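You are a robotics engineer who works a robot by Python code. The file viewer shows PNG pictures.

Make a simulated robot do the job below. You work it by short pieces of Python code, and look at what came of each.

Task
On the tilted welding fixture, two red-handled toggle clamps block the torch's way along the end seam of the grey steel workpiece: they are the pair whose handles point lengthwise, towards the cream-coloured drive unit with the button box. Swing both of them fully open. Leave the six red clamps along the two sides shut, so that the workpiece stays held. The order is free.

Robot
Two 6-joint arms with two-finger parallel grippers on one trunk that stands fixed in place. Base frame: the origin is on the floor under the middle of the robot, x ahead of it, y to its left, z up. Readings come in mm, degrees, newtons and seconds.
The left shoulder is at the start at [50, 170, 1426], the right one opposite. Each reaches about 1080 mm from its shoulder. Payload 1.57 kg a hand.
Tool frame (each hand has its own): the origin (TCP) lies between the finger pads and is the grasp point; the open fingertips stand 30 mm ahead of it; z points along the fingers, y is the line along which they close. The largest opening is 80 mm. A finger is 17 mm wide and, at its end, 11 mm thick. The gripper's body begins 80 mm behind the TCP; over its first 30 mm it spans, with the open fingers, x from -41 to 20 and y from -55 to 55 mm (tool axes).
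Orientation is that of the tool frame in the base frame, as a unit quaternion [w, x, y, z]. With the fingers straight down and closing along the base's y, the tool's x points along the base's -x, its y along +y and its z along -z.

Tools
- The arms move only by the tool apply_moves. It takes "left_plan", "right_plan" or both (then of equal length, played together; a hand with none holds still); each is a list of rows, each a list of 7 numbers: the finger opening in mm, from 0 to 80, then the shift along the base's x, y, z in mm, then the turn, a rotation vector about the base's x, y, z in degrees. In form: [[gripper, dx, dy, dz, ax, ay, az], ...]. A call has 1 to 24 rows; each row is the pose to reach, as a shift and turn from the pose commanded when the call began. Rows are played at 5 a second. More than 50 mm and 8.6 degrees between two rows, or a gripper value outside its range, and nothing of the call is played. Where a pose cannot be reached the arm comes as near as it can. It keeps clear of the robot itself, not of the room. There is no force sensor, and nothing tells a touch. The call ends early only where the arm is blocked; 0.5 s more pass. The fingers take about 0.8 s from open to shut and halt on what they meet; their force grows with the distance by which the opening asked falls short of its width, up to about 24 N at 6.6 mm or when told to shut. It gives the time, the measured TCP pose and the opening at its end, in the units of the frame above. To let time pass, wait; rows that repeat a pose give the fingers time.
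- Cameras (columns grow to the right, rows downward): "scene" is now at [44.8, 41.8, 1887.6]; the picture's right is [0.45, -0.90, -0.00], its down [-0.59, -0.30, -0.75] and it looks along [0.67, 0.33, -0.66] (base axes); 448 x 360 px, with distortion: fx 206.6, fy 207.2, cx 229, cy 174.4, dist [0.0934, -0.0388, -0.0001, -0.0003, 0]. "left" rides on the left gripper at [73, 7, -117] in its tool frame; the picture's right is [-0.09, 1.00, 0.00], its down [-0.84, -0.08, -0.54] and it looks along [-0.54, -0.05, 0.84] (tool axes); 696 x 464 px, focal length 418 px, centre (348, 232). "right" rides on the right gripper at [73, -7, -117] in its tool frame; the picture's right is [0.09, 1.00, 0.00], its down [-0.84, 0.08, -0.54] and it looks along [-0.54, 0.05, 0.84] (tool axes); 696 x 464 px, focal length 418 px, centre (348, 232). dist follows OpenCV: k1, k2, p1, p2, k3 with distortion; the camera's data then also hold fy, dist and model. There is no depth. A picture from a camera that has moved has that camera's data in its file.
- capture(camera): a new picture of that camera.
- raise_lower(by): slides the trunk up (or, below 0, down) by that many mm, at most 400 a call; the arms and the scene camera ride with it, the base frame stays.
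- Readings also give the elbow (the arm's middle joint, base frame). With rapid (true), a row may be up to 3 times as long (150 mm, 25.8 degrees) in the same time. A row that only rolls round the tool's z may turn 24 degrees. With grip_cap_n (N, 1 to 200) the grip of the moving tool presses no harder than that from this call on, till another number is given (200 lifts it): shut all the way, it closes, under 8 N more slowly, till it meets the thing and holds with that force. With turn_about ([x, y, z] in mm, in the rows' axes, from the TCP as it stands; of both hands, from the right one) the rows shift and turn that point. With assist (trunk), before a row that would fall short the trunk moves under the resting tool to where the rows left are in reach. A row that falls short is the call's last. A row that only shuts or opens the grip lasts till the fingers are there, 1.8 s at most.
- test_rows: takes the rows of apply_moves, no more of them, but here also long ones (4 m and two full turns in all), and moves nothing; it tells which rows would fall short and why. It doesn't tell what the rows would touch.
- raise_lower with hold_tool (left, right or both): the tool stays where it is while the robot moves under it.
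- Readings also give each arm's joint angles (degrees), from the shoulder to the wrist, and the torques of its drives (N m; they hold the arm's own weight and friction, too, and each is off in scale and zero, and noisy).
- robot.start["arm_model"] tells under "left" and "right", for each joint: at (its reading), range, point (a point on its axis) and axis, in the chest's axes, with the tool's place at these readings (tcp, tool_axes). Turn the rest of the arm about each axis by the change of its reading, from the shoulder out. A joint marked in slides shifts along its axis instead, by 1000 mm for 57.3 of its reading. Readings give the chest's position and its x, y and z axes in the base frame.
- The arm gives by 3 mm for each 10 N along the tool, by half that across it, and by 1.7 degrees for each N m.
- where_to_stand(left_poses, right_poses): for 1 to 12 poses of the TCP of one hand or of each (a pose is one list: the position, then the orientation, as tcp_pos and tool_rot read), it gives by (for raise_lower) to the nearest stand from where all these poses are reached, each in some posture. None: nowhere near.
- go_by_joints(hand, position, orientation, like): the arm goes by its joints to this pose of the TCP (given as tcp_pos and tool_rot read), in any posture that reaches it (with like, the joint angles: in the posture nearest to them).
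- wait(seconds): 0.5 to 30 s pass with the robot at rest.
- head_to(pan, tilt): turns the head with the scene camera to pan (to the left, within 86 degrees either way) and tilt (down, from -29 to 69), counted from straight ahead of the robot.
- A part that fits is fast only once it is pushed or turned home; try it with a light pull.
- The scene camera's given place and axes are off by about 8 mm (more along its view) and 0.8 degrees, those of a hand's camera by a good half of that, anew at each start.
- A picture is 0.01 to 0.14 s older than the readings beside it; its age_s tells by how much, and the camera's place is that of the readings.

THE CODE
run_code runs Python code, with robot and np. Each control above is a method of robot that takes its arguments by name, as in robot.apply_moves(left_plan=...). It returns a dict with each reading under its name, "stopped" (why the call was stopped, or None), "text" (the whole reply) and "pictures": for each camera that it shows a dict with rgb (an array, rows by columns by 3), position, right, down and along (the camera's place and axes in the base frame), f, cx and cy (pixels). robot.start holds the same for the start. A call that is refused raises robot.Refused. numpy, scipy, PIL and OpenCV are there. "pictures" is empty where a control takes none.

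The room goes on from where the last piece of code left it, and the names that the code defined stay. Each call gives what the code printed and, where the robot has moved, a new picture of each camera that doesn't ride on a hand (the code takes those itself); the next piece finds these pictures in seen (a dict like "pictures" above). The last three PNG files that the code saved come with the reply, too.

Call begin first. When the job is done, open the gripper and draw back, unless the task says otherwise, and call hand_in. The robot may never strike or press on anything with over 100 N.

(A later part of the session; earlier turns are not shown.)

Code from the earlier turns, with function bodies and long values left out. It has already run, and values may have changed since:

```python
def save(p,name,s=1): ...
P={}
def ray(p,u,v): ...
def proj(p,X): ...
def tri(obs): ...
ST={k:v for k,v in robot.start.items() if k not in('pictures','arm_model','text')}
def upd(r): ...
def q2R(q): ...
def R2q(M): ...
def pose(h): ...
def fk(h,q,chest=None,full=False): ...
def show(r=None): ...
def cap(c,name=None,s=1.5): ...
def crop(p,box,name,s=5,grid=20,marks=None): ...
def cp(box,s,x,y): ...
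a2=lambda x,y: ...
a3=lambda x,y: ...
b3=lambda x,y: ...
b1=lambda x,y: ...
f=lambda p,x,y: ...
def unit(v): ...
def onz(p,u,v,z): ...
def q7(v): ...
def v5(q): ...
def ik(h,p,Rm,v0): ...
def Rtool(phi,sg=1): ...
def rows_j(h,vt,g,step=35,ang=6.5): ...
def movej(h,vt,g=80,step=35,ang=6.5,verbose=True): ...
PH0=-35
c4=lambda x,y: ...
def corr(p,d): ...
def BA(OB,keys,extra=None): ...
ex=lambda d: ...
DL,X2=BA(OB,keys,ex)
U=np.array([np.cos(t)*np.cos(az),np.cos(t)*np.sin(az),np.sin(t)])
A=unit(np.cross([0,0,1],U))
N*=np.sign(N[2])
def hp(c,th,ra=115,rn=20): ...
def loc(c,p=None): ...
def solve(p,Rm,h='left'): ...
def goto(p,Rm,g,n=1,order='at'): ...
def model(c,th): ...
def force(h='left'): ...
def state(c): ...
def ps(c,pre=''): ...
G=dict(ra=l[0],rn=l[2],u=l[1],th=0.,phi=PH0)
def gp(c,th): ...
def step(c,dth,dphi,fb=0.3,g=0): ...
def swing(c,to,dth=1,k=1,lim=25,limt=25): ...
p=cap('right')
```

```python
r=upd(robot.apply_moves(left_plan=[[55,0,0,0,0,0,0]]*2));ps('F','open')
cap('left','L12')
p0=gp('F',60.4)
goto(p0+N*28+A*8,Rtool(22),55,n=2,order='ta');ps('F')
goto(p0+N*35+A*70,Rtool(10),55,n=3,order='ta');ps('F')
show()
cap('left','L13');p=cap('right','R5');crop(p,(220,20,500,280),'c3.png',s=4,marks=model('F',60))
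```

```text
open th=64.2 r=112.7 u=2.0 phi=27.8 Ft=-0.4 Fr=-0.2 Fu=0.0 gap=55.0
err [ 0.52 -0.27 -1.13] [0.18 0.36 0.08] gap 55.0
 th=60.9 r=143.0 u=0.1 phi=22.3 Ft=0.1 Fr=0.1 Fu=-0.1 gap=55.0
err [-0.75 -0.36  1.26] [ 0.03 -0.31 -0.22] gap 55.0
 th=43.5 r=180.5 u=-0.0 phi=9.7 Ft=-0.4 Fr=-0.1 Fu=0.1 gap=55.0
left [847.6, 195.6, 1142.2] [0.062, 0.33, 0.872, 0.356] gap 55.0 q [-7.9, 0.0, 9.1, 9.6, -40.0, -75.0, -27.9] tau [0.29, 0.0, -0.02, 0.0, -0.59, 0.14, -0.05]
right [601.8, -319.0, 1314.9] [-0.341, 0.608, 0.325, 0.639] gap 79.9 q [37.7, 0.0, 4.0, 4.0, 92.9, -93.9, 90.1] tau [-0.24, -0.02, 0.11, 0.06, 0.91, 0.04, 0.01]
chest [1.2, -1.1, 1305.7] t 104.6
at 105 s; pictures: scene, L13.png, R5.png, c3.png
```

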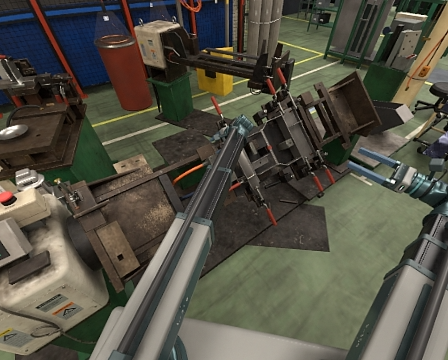

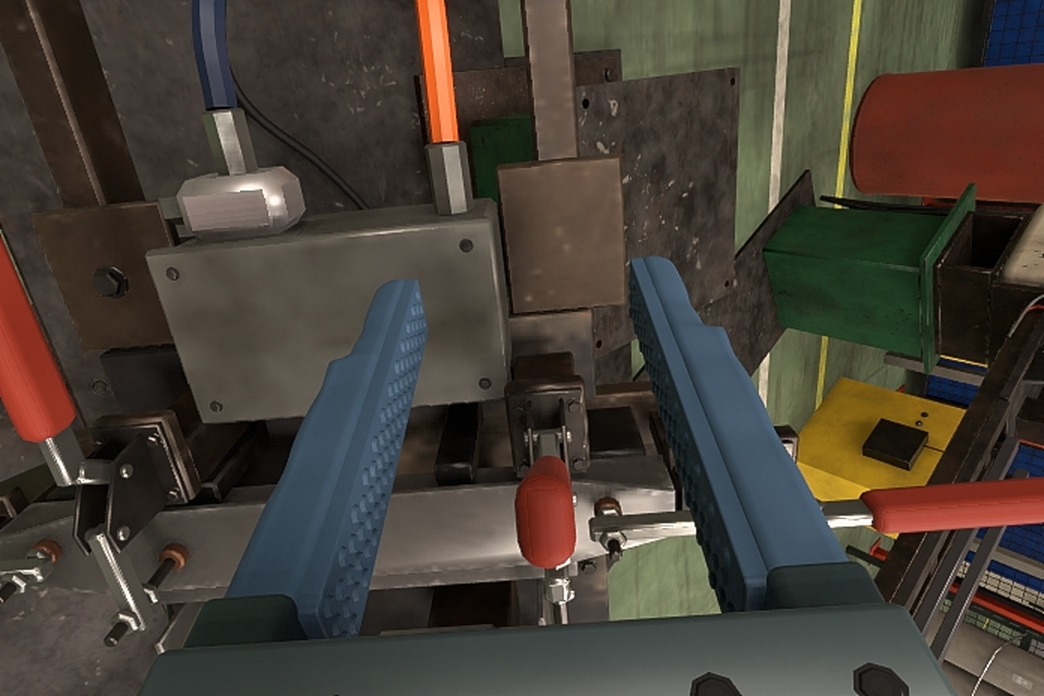

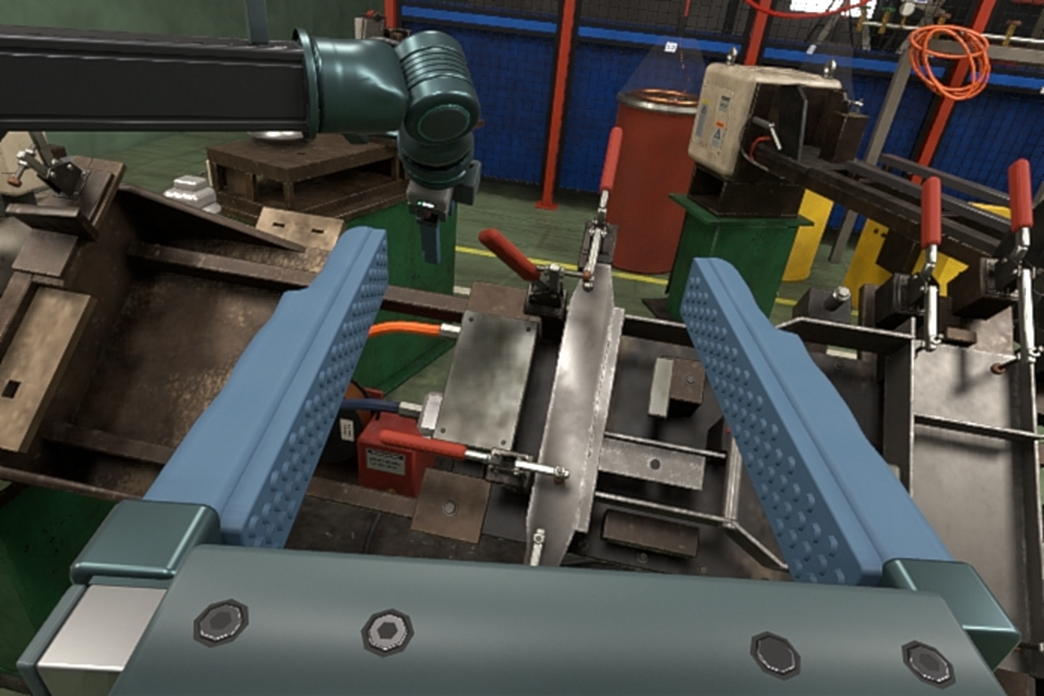

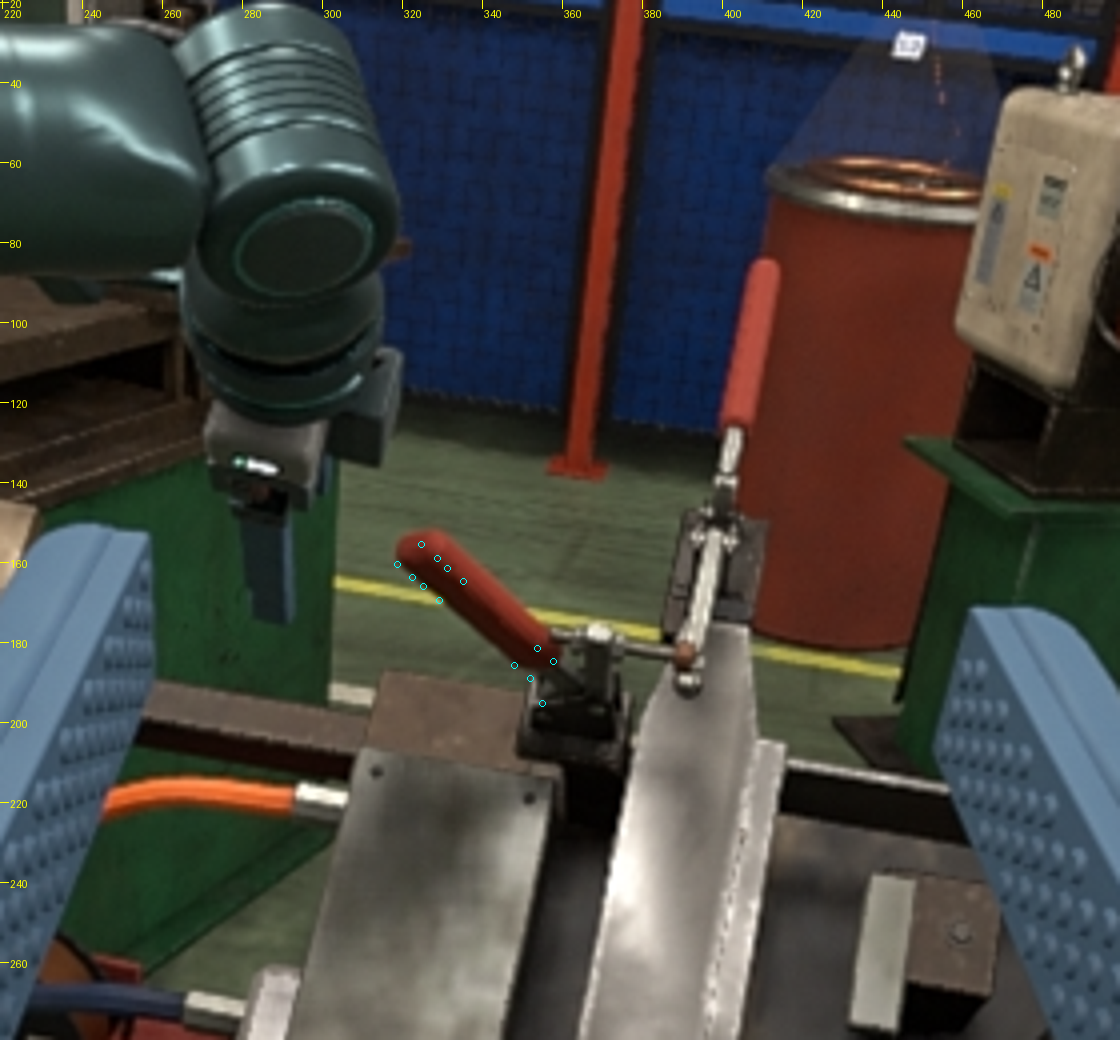

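```python
pre=hp('N',0)+A*65
v,dz=solve(pre,Rtool(PH0));print(v,dz)
movej('left',v,60,step=25,ang=5)
r=upd(robot.raise_lower(by=-150));show(r)
cap('right','R6')
r=upd(robot.raise_lower(by=-70));show(r);print(loc('N'),force())
cap('right','R7');cap('left','L14')
```

```text
[  1.98   3.05   4.81 -38.2  -62.74] -274.1603412103739
stopped: None
left [732.0, 182.1, 1169.2] [0.385, 0.44, 0.786, 0.2] gap 59.8 q [1.9, 0.0, 2.9, 3.4, 4.6, -38.6, -62.4] tau [-0.39, 0.02, -0.17, -0.22, -0.05, 0.69, 0.03]
right [600.9, -318.8, 1316.9] [-0.34, 0.61, 0.324, 0.638] gap 79.9 q [37.7, 0.0, 4.0, 4.0, 92.7, -93.8, 90.1] tau [0.12, -0.02, -0.16, -0.16, 0.92, -0.01, 0.0]
chest [2.0, -1.0, 1307.3] t 107.8
stopped: None
left [732.6, 181.4, 1020.4] [0.386, 0.44, 0.787, 0.199] gap 59.8 q [2.0, 0.0, 2.9, 3.4, 4.7, -38.6, -62.5] tau [-0.14, 0.03, 0.28, 0.23, -0.02, 0.65, 0.01]
right [601.9, -319.3, 1167.6] [-0.34, 0.61, 0.324, 0.638] gap 79.9 q [37.7, 0.0, 4.0, 4.0, 92.7, -93.8, 90.2] tau [0.45, -0.03, -0.16, -0.25, 0.83, -0.04, -0.01]
chest [1.7, -0.8, 1158.6] t 110.0
stopped: None
left [731.6, 180.9, 949.3] [0.387, 0.438, 0.786, 0.2] gap 59.8 q [1.9, 0.0, 2.9, 3.4, 4.7, -38.5, -62.5] tau [-0.36, 0.0, 0.27, 0.26, -0.02, 0.65, 0.01]
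right [601.1, -318.2, 1097.7] [-0.34, 0.61, 0.324, 0.638] gap 79.9 q [37.7, 0.0, 4.0, 4.0, 92.7, -93.8, 90.2] tau [0.57, -0.03, -0.55, -0.52, 0.84, -0.08, -0.01]
chest [1.5, -1.2, 1086.4] t 111.4
[181.08  35.75  60.56] [-0.39 -0.34 -0.41]
at 111 s; pictures: scene, R6.png, R7.png, L14.png
```

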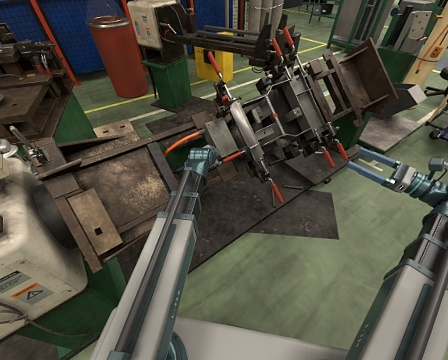

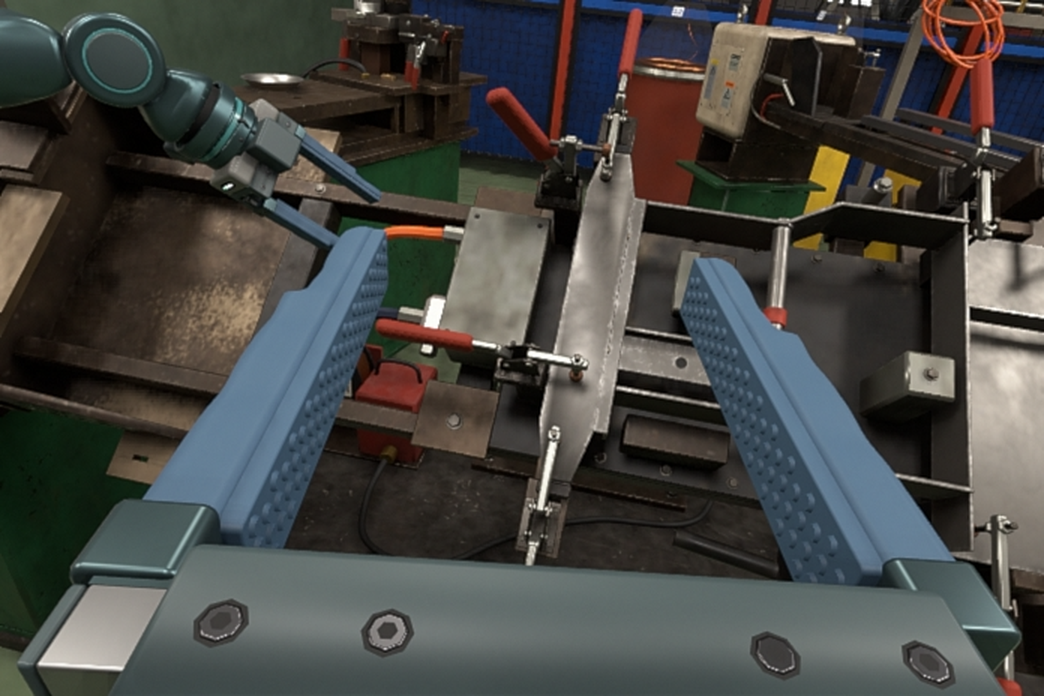

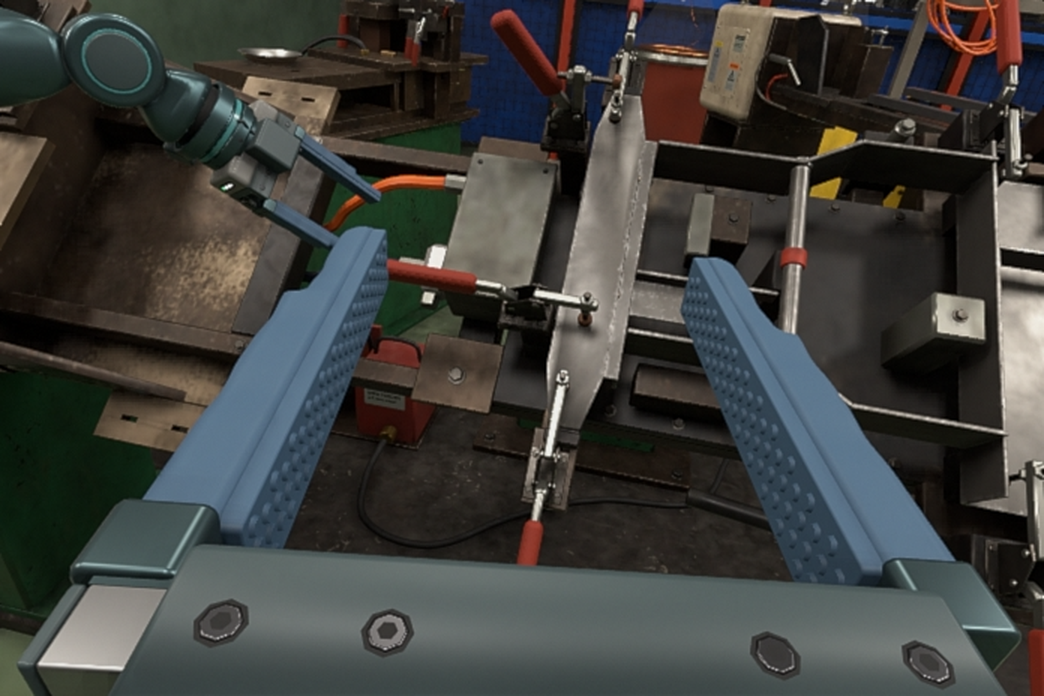

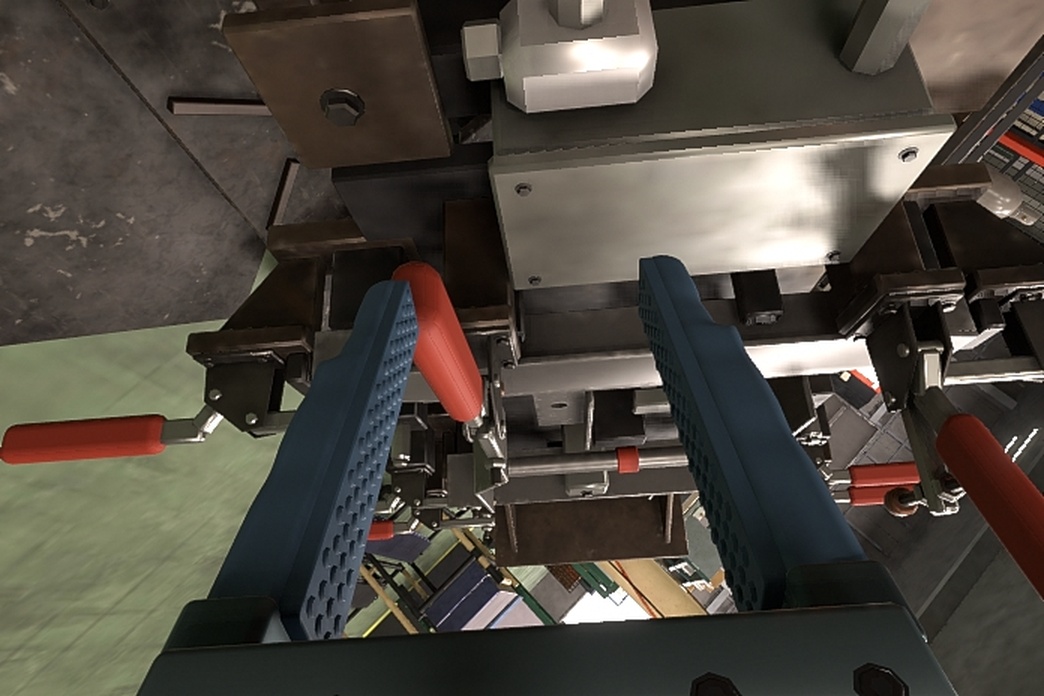

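```python
goto(pre+U*1,Rtool(PH0),60,order='ta');print(loc('N'),force())
cap('left','L15')
goto(hp('N',0)+U*1,Rtool(PH0),40);print(loc('N'),force())
cap('left','L16')
crop(corr(P['L16'],DL),(240,130,480,400),'c2.png',s=4,marks=model('N',0))
```

```text
err [ 1.58  0.69 -0.6 ] [-0.04  0.16 -0.29] gap 59.8
[181.58   1.69  19.4 ] [0.34 0.61 0.55]
err [-0.11 -1.84 -0.12] [ 0.09 -0.03 -0.23] gap 39.9
[114.89  -0.84  19.88] [0.22 0.2  0.09]
at 115 s; pictures: scene, L15.png, L16.png, c2.png
```

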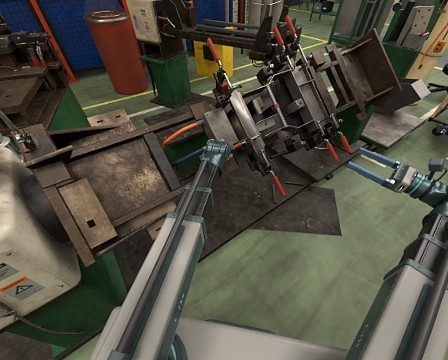

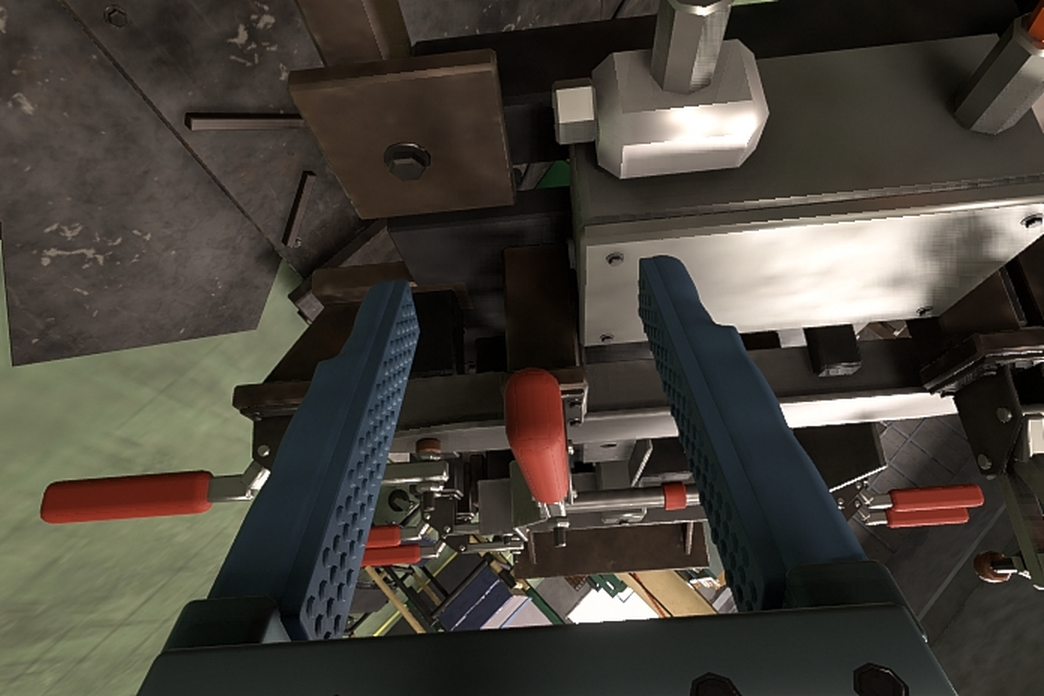

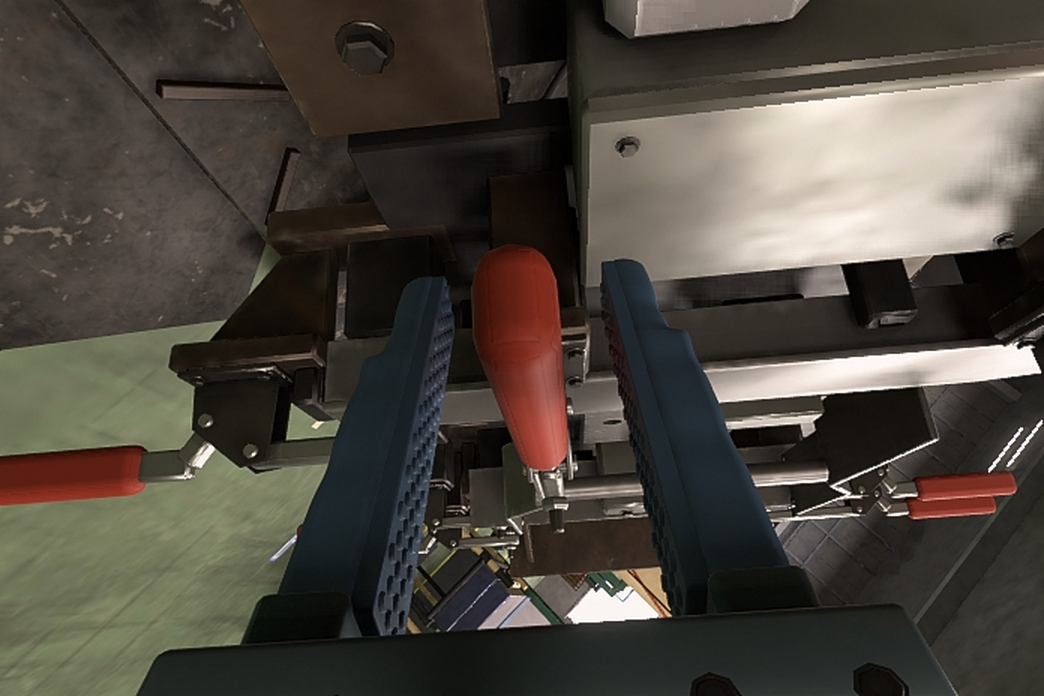

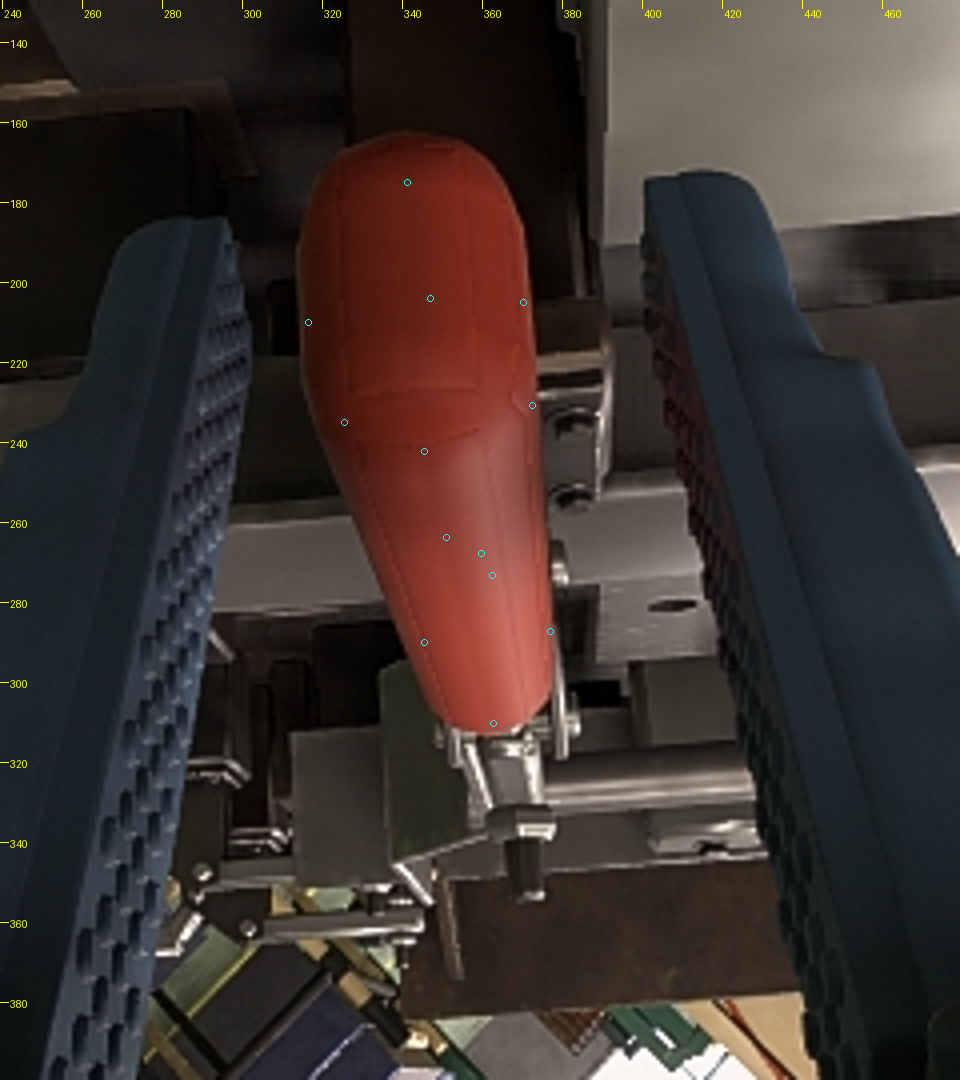

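```python
r=upd(robot.apply_moves(left_plan=[[0,0,0,0,0,0,0]]*2))
r=upd(robot.wait(seconds=0.5))
l=loc('N');G=dict(ra=l[0],rn=l[2],u=l[1],th=0.,phi=PH0);ps('N','shut')
cap('left','L17')
swing('N',30,limt=28);show();print(G)
cap('left','L18');p=cap('right','R8')
```

```text
shut th=0.0 r=116.2 u=-1.3 phi=-35.0 Ft=4.1 Fr=1.0 Fu=6.9 gap=17.1
cmd 1.0 th=1.5 r=116.1 u=0.3 phi=-34.2 Ft=5.6 Fr=0.6 Fu=8.2 gap=17.1
cmd 2.0 th=2.7 r=116.3 u=-0.6 phi=-33.3 Ft=0.4 Fr=0.9 Fu=2.3 gap=17.1
cmd 3.0 th=3.5 r=117.0 u=0.2 phi=-32.5 Ft=4.5 Fr=1.1 Fu=8.3 gap=17.1
cmd 4.0 th=4.7 r=116.5 u=-0.8 phi=-31.7 Ft=6.5 Fr=3.2 Fu=8.2 gap=17.1
cmd 5.0 th=5.8 r=116.9 u=-0.6 phi=-30.6 Ft=4.8 Fr=2.6 Fu=5.4 gap=17.1
cmd 6.0 th=6.8 r=117.0 u=0.6 phi=-29.5 Ft=3.1 Fr=3.0 Fu=3.5 gap=17.1
cmd 7.0 th=7.5 r=116.5 u=-0.1 phi=-28.9 Ft=2.8 Fr=1.1 Fu=0.6 gap=17.1
cmd 8.0 th=8.6 r=116.3 u=-0.5 phi=-27.4 Ft=0.1 Fr=1.9 Fu=-1.6 gap=17.1
cmd 9.0 th=9.2 r=115.4 u=-0.9 phi=-26.7 Ft=0.9 Fr=3.2 Fu=-5.2 gap=17.1
cmd 10.0 th=10.4 r=116.8 u=-0.9 phi=-25.7 Ft=-0.5 Fr=2.5 Fu=-7.9 gap=17.1
cmd 11.0 th=11.5 r=116.8 u=-0.5 phi=-24.8 Ft=-0.2 Fr=2.0 Fu=-7.0 gap=17.1
cmd 12.0 th=11.8 r=116.4 u=-0.4 phi=-23.8 Ft=-2.7 Fr=1.4 Fu=-8.3 gap=17.1
cmd 13.0 th=12.5 r=116.8 u=-0.5 phi=-22.4 Ft=-1.9 Fr=1.6 Fu=-9.4 gap=17.0
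cmd 14.0 th=13.6 r=117.0 u=-0.2 phi=-21.4 Ft=-1.5 Fr=0.7 Fu=-9.6 gap=17.1
cmd 15.0 th=15.0 r=116.3 u=-0.7 phi=-20.4 Ft=-2.2 Fr=0.8 Fu=-10.0 gap=17.1
cmd 16.0 th=16.1 r=115.5 u=0.1 phi=-19.5 Ft=-1.4 Fr=1.0 Fu=-8.2 gap=17.1
cmd 17.0 th=17.0 r=116.6 u=0.1 phi=-18.8 Ft=-1.6 Fr=-0.6 Fu=-10.0 gap=17.1
cmd 18.0 th=18.1 r=116.5 u=-0.9 phi=-17.4 Ft=-2.0 Fr=-1.8 Fu=-10.2 gap=17.1
cmd 19.0 th=18.5 r=115.6 u=-1.8 phi=-16.5 Ft=-2.7 Fr=-3.0 Fu=-10.8 gap=17.1
cmd 20.0 th=20.3 r=115.4 u=-1.8 phi=-15.6 Ft=-1.4 Fr=-3.3 Fu=-10.3 gap=17.1
cmd 21.0 th=20.8 r=116.4 u=-1.1 phi=-14.5 Ft=0.2 Fr=-1.8 Fu=-8.3 gap=17.1
cmd 22.0 th=21.3 r=116.7 u=-0.6 phi=-13.4 Ft=0.4 Fr=-2.3 Fu=-8.5 gap=17.1
cmd 23.0 th=23.2 r=115.2 u=-1.2 phi=-12.0 Ft=2.0 Fr=0.9 Fu=-4.2 gap=17.1
cmd 24.0 th=23.7 r=115.6 u=-0.9 phi=-11.3 Ft=1.7 Fr=0.5 Fu=-3.6 gap=17.1
cmd 25.0 th=25.3 r=117.2 u=-1.6 phi=-9.9 Ft=-0.5 Fr=-2.1 Fu=-3.4 gap=17.1
cmd 26.0 th=26.0 r=116.7 u=-1.2 phi=-9.2 Ft=1.3 Fr=-2.2 Fu=-3.3 gap=17.1
cmd 27.0 th=26.7 r=116.3 u=-1.0 phi=-8.0 Ft=2.6 Fr=-0.7 Fu=5.0 gap=17.1
cmd 28.0 th=28.6 r=115.3 u=-1.0 phi=-7.0 Ft=2.5 Fr=-0.6 Fu=4.3 gap=17.1
cmd 29.0 th=29.5 r=115.5 u=-1.2 phi=-5.8 Ft=0.6 Fr=-0.2 Fu=4.6 gap=17.1
cmd 30.0 th=30.2 r=115.4 u=-1.5 phi=-5.0 Ft=2.1 Fr=1.9 Fu=8.3 gap=17.0
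left [770.8, 89.1, 935.1] [0.174, 0.373, 0.856, 0.313] gap 17.0 q [-15.8, 0.0, 6.2, 6.7, -35.7, -66.4, -23.4] tau [2.65, -0.01, 1.95, 1.94, -1.95, 1.14, 0.05]
right [600.7, -319.4, 1110.1] [-0.341, 0.609, 0.325, 0.638] gap 79.9 q [37.7, 0.0, 4.0, 4.0, 92.8, -93.8, 90.1] tau [-0.29, -0.03, -0.08, -0.03, 0.92, 0.03, 0.01]
chest [1.7, -1.9, 1100.3] t 153.9
{'ra': np.float64(113.97819111381104), 'rn': np.float64(19.684862575355986), 'u': np.float64(1.1147913442863784), 'th': 30.0, 'phi': -5, 'rest': 0}
at 154 s; pictures: scene, L17.png, L18.png, R8.png
```

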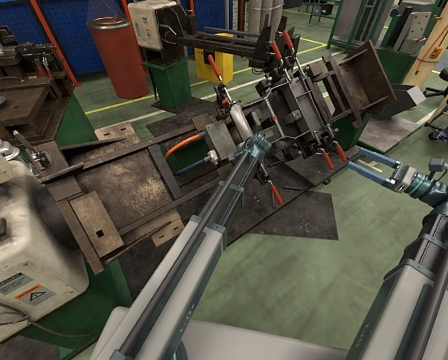

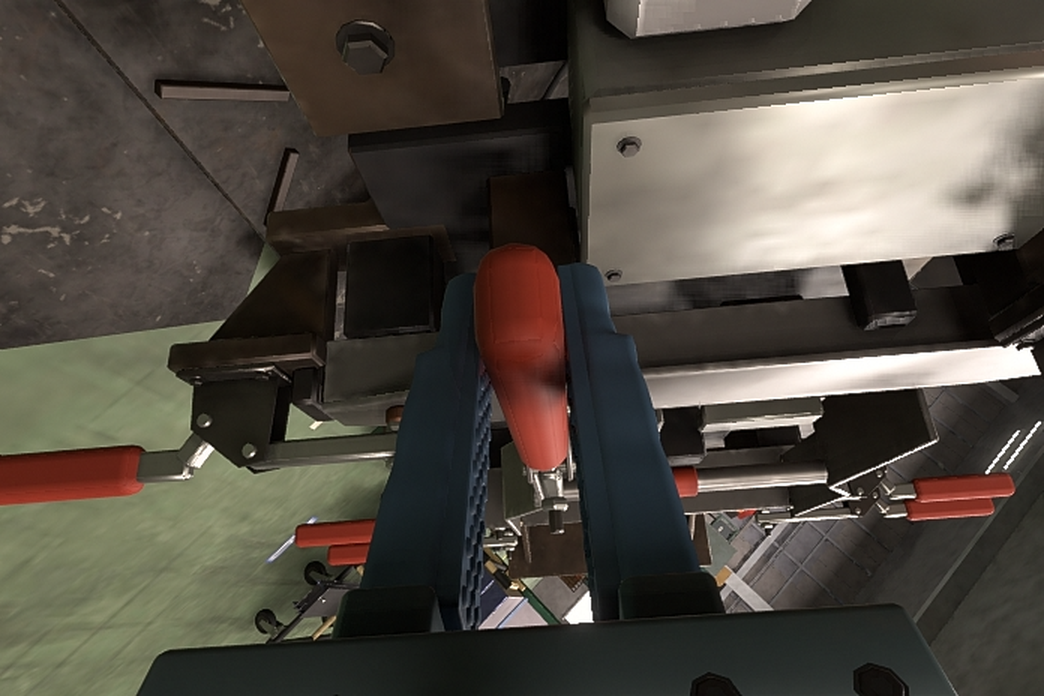

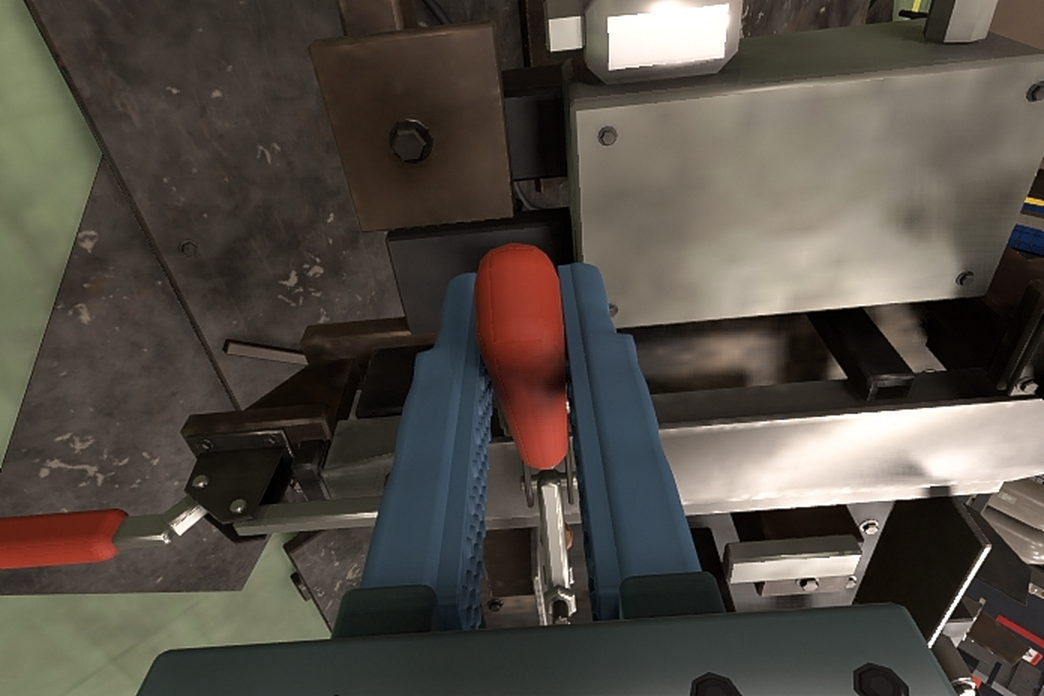

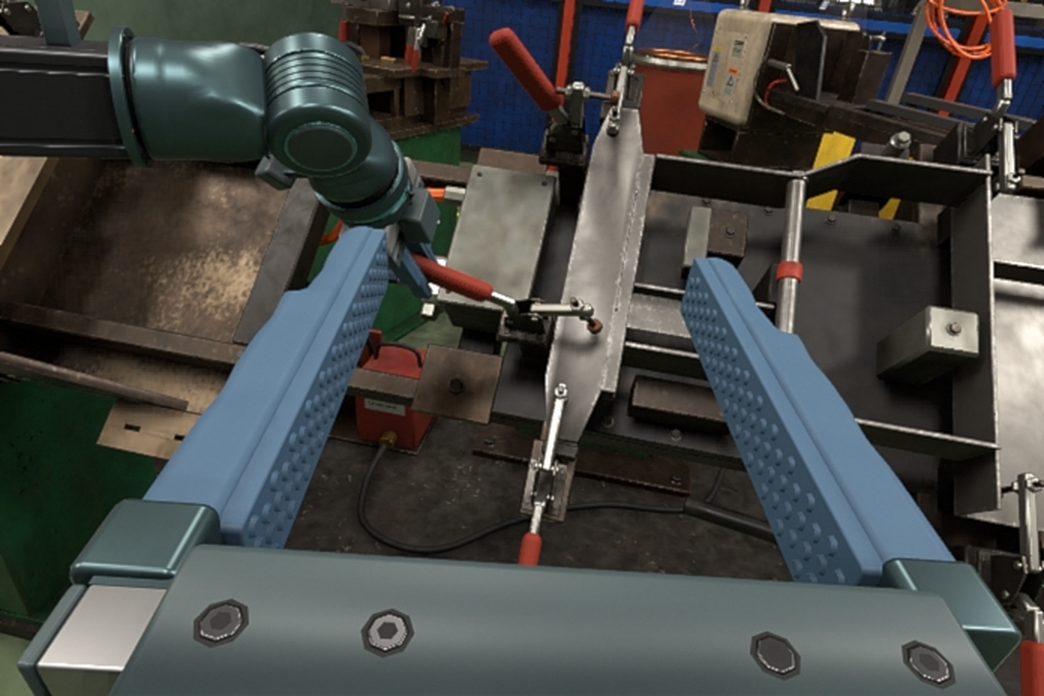

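```python
swing('N',65,limt=13);show();print(G)
cap('left','L19');p=cap('right','R9')
```

```text
cmd 31.0 th=31.8 r=117.2 u=-1.4 phi=-4.0 Ft=4.6 Fr=3.7 Fu=11.5 gap=17.1
cmd 32.0 th=33.1 r=115.2 u=-0.5 phi=-2.7 Ft=2.1 Fr=0.9 Fu=10.3 gap=17.1
cmd 33.0 th=34.5 r=116.1 u=-1.6 phi=-2.0 Ft=2.1 Fr=1.0 Fu=11.1 gap=17.0
cmd 34.0 th=35.1 r=115.5 u=-1.6 phi=-1.0 Ft=3.0 Fr=3.2 Fu=14.2 gap=17.1
cmd 35.0 th=37.1 r=116.3 u=-1.4 phi=0.1 Ft=4.4 Fr=7.2 Fu=20.7 gap=17.1
cmd 36.0 th=37.2 r=115.2 u=-2.3 phi=0.5 Ft=1.3 Fr=2.8 Fu=14.8 gap=17.1
cmd 37.0 th=38.9 r=115.5 u=-1.7 phi=1.9 Ft=3.2 Fr=5.6 Fu=18.6 gap=17.1
cmd 38.0 th=39.8 r=115.5 u=-2.2 phi=2.4 Ft=1.5 Fr=2.2 Fu=9.4 gap=17.1
cmd 39.0 th=41.1 r=115.5 u=-2.3 phi=3.8 Ft=2.2 Fr=4.7 Fu=12.9 gap=17.1
cmd 40.0 th=41.4 r=115.7 u=-2.3 phi=4.5 Ft=1.7 Fr=1.9 Fu=8.1 gap=17.1
cmd 41.0 th=42.7 r=116.1 u=-2.4 phi=5.9 Ft=3.5 Fr=5.8 Fu=13.6 gap=17.1
cmd 42.0 th=44.0 r=115.4 u=-2.3 phi=6.7 Ft=2.0 Fr=4.2 Fu=10.5 gap=17.1
cmd 43.0 th=43.6 r=115.0 u=-1.1 phi=7.5 Ft=-0.5 Fr=-0.2 Fu=6.2 gap=17.1
cmd 44.0 th=44.9 r=116.2 u=-1.7 phi=8.3 Ft=-1.1 Fr=-1.6 Fu=3.2 gap=17.1
cmd 45.0 th=45.8 r=115.1 u=-2.1 phi=9.0 Ft=-0.6 Fr=-6.0 Fu=1.5 gap=17.1
cmd 46.0 th=47.8 r=116.4 u=-1.8 phi=10.8 Ft=4.0 Fr=1.7 Fu=11.7 gap=17.1
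cmd 47.0 th=48.7 r=116.0 u=-1.5 phi=12.1 Ft=3.2 Fr=0.7 Fu=9.7 gap=17.1
cmd 48.0 th=49.2 r=115.6 u=-2.7 phi=12.8 Ft=3.2 Fr=0.5 Fu=8.6 gap=17.1
cmd 49.0 th=50.9 r=115.8 u=-2.8 phi=13.9 Ft=2.7 Fr=-0.2 Fu=8.0 gap=17.1
cmd 50.0 th=51.3 r=114.8 u=-2.2 phi=14.6 Ft=1.5 Fr=0.3 Fu=5.0 gap=17.1
cmd 51.0 th=52.3 r=115.8 u=-2.4 phi=15.6 Ft=2.4 Fr=0.0 Fu=4.5 gap=17.1
cmd 52.0 th=53.3 r=115.4 u=-1.9 phi=16.7 Ft=2.8 Fr=1.5 Fu=5.5 gap=17.1
cmd 53.0 th=53.5 r=115.3 u=-2.0 phi=17.3 Ft=-0.0 Fr=-8.5 Fu=-8.4 gap=17.1
cmd 54.0 th=54.5 r=115.8 u=-1.9 phi=18.7 Ft=0.8 Fr=-6.4 Fu=-6.6 gap=17.0
cmd 55.0 th=55.1 r=114.4 u=-2.0 phi=19.3 Ft=1.0 Fr=-10.7 Fu=-12.5 gap=17.1
cmd 56.0 th=56.2 r=115.1 u=-2.1 phi=20.9 Ft=2.4 Fr=-6.6 Fu=-7.6 gap=17.0
cmd 57.0 th=56.8 r=116.0 u=-1.8 phi=21.6 Ft=0.9 Fr=-12.7 Fu=-18.0 gap=17.1
cmd 58.0 th=58.1 r=116.1 u=-2.2 phi=23.1 Ft=3.4 Fr=-6.9 Fu=-10.0 gap=17.1
cmd 59.0 th=58.2 r=115.6 u=-2.6 phi=23.7 Ft=0.9 Fr=-10.8 Fu=-18.6 gap=17.1
cmd 60.0 th=59.8 r=114.9 u=-2.5 phi=25.2 Ft=4.6 Fr=-5.7 Fu=-9.6 gap=17.1
cmd 61.0 th=59.8 r=114.7 u=-2.5 phi=25.6 Ft=6.1 Fr=-10.9 Fu=-17.9 gap=17.1
cmd 62.0 th=59.9 r=114.6 u=-2.5 phi=26.8 Ft=11.8 Fr=-2.0 Fu=-8.3 gap=17.1
cmd 63.0 th=59.9 r=114.7 u=-2.6 phi=27.4 Ft=18.1 Fr=4.2 Fu=3.1 gap=17.1
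halt
left [789.0, 38.6, 959.4] [-0.071, 0.269, 0.871, 0.405] gap 17.1 q [-22.4, 0.0, 10.5, 11.0, -47.5, -101.2, -17.0] tau [-9.26, -0.01, 12.74, 13.0, -0.7, 1.84, 0.12]
right [601.5, -318.4, 1116.7] [-0.34, 0.61, 0.325, 0.638] gap 79.9 q [37.7, 0.0, 4.0, 4.0, 92.8, -93.8, 90.2] tau [-0.08, -0.02, 0.0, -0.03, 0.92, -0.01, 0.0]
chest [1.4, -0.1, 1106.2] t 182.5
{'ra': np.float64(115.43373199939359), 'rn': np.float64(19.936245072529438), 'u': np.float64(-2.010820977510442), 'th': 63.0, 'phi': 28, 'rest': -0.9945461311558574}
at 182 s; pictures: scene, L19.png, R9.png
```

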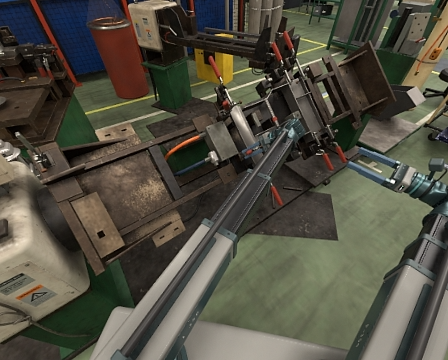

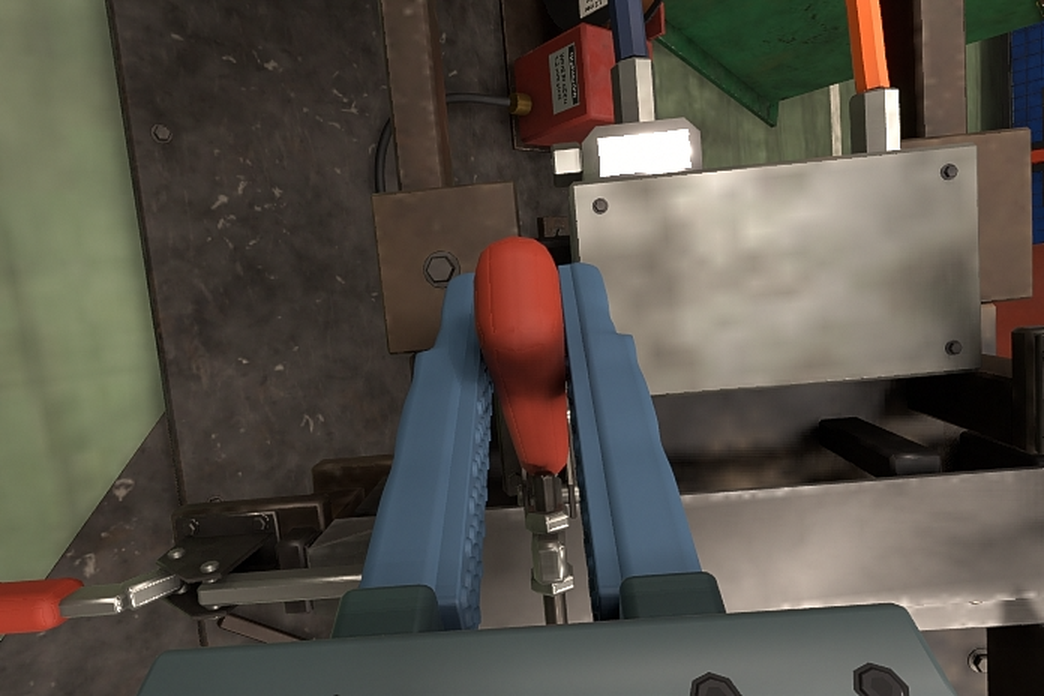

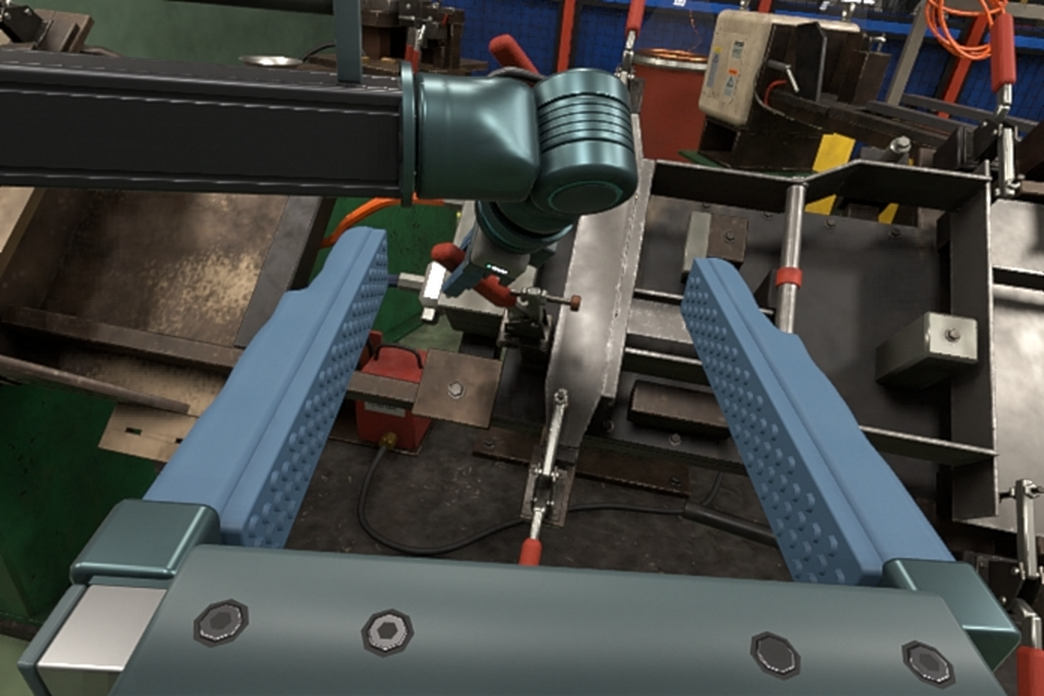

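```python
r=upd(robot.apply_moves(left_plan=[[55,0,0,0,0,0,0]]*2));ps('N','open')
p0=gp('N',60)
goto(p0+N*28+A*8,Rtool(22),55,n=2,order='ta');ps('N')
goto(p0+N*40+A*75,Rtool(10),55,n=3,order='ta');ps('N')
goto(p0+N*70+A*150,Rtool(-10),80,n=2,order='ta');ps('N')
cap('right','R10')
v=v5(ST['left_joint angles']);print(v)
r=upd(robot.raise_lower(by=60));show(r)
cap('left','L20');cap('right','R11')
```

```text
open th=64.3 r=116.5 u=-4.7 phi=27.9 Ft=0.1 Fr=0.6 Fu=-0.0 gap=54.8
err [ 1.54  1.31 -1.48] [ 0.01 -0.13  0.13] gap 54.8
 th=60.1 r=145.3 u=-0.7 phi=22.0 Ft=-0.3 Fr=-0.1 Fu=0.1 gap=54.8
err [-2.13  0.71  1.67] [-0.12  0.01 -0.21] gap 54.8
 th=43.4 r=189.3 u=-1.3 phi=9.8 Ft=0.7 Fr=1.2 Fu=0.4 gap=54.8
err [ 1.97  0.45 -1.26] [-0.36 -0.22 -0.19] gap 79.9
 th=33.1 r=262.6 u=-1.6 phi=-10.4 Ft=0.4 Fr=0.4 Fu=0.1 gap=79.9
[-15.2    2.45 -32.4  -61.5  -25.3 ]
stopped: None
left [649.1, 114.3, 1073.2] [0.211, 0.386, 0.85, 0.29] gap 79.9 q [-15.3, 0.0, 2.3, 2.7, -32.5, -61.6, -25.2] tau [0.18, -0.03, -0.4, -0.3, -0.53, 0.41, 0.03]
right [601.7, -319.0, 1246.4] [-0.34, 0.609, 0.324, 0.639] gap 79.9 q [37.7, 0.0, 4.0, 4.0, 92.7, -93.8, 90.1] tau [0.5, -0.03, -0.46, -0.45, 1.01, -0.06, 0.01]
chest [1.2, -1.1, 1237.8] t 196.4
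at 196 s; pictures: scene, R10.png, L20.png, R11.png
```

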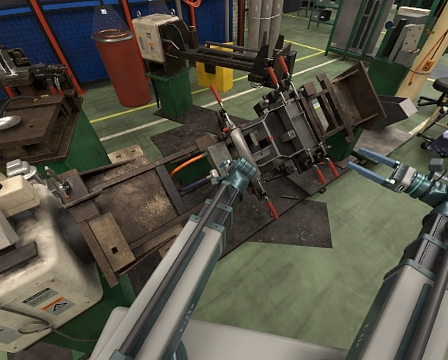

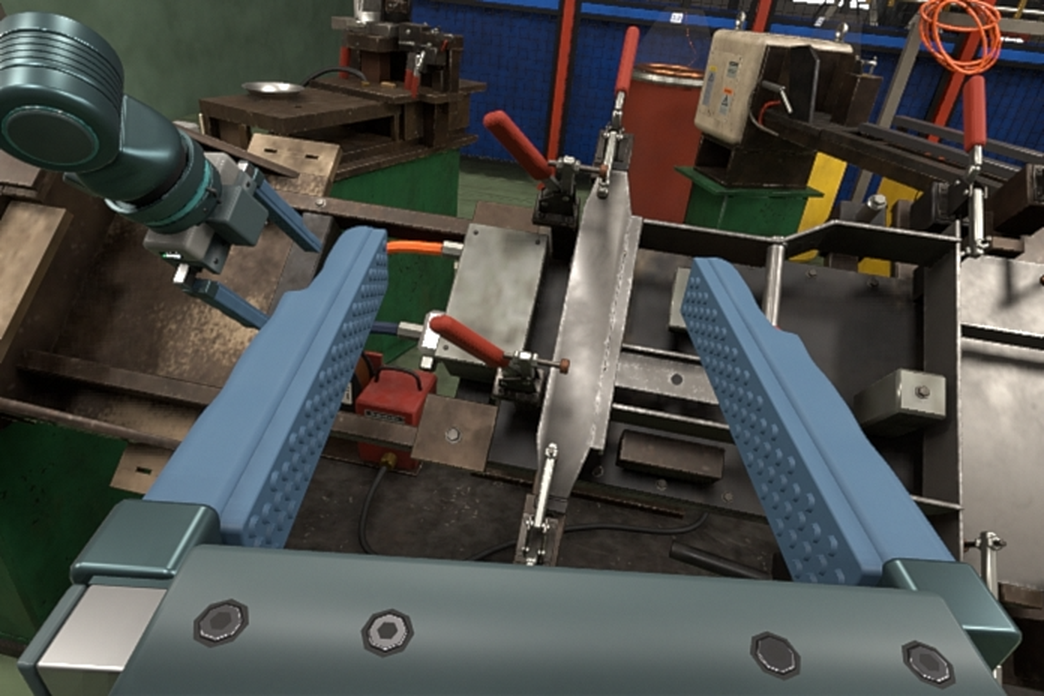

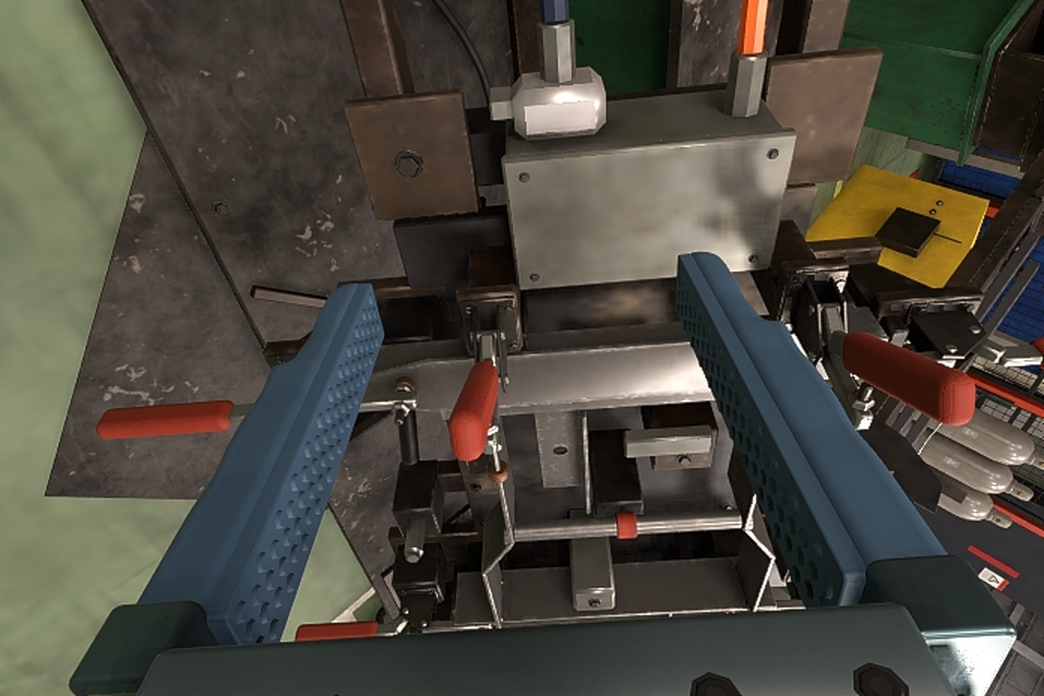

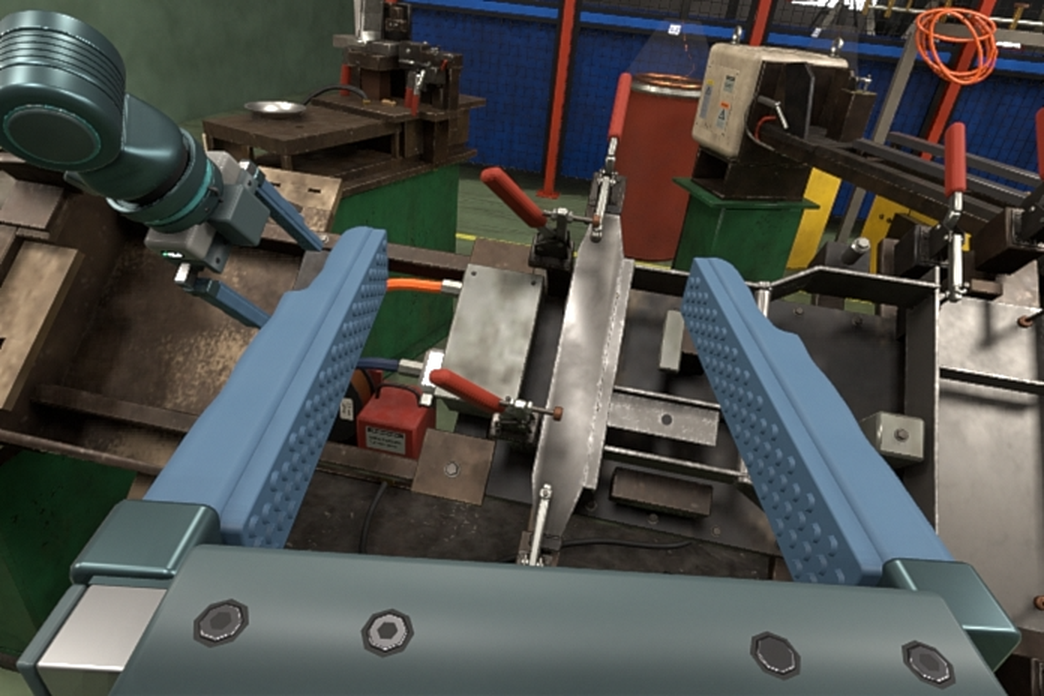

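```python
r=upd(robot.wait(seconds=15))
p=cap('left','L21')
def redmask(p):
    a=p['rgb'].astype(int);return (a[...,0]>1.9*a[...,1])&(a[...,0]>70)
for nm,(x0,y0,x1,y1) in{'N':(290,235,340,315),'F':(555,215,660,295)}.items():
    print(nm,[np.argwhere(redmask(P[k])[y0:y1,x0:x1]).mean(0) for k in('L20','L21')])
crop(corr(p,DL),(270,170,680,340),'c1.png',s=3,marks=np.r_[model('N',60)-1.5*U,model('F',60)])
r=upd(robot.raise_lower(by=185));show(r)
r=upd(robot.head_to(pan=66,tilt=42));p=cap('scene');crop(p,(160,110,300,230),'c2.png',s=6,grid=0)
r=upd(robot.head_to(pan=0,tilt=42));p=cap('scene');crop(p,(120,70,380,270),'c3.png',s=4,grid=0)
```

```text
N [array([40.27, 25.82]), array([40.52, 25.85])]
F [array([40.13, 71.32]), array([41.61, 73.21])]
stopped: None
left [649.7, 113.6, 1256.9] [0.211, 0.386, 0.849, 0.292] gap 79.9 q [-15.2, 0.0, 2.3, 2.7, -32.5, -61.5, -25.1] tau [-0.3, 0.01, -0.35, -0.27, -0.53, 0.42, 0.03]
right [601.1, -319.6, 1430.6] [-0.341, 0.609, 0.324, 0.639] gap 79.9 q [37.7, 0.0, 4.0, 4.0, 92.8, -93.8, 90.1] tau [-0.22, -0.02, -0.1, -0.13, 1.0, 0.0, 0.02]
chest [2.7, -0.6, 1420.3] t 214.0
at 217 s; pictures: scene, c1.png, c2.png, c3.png
```

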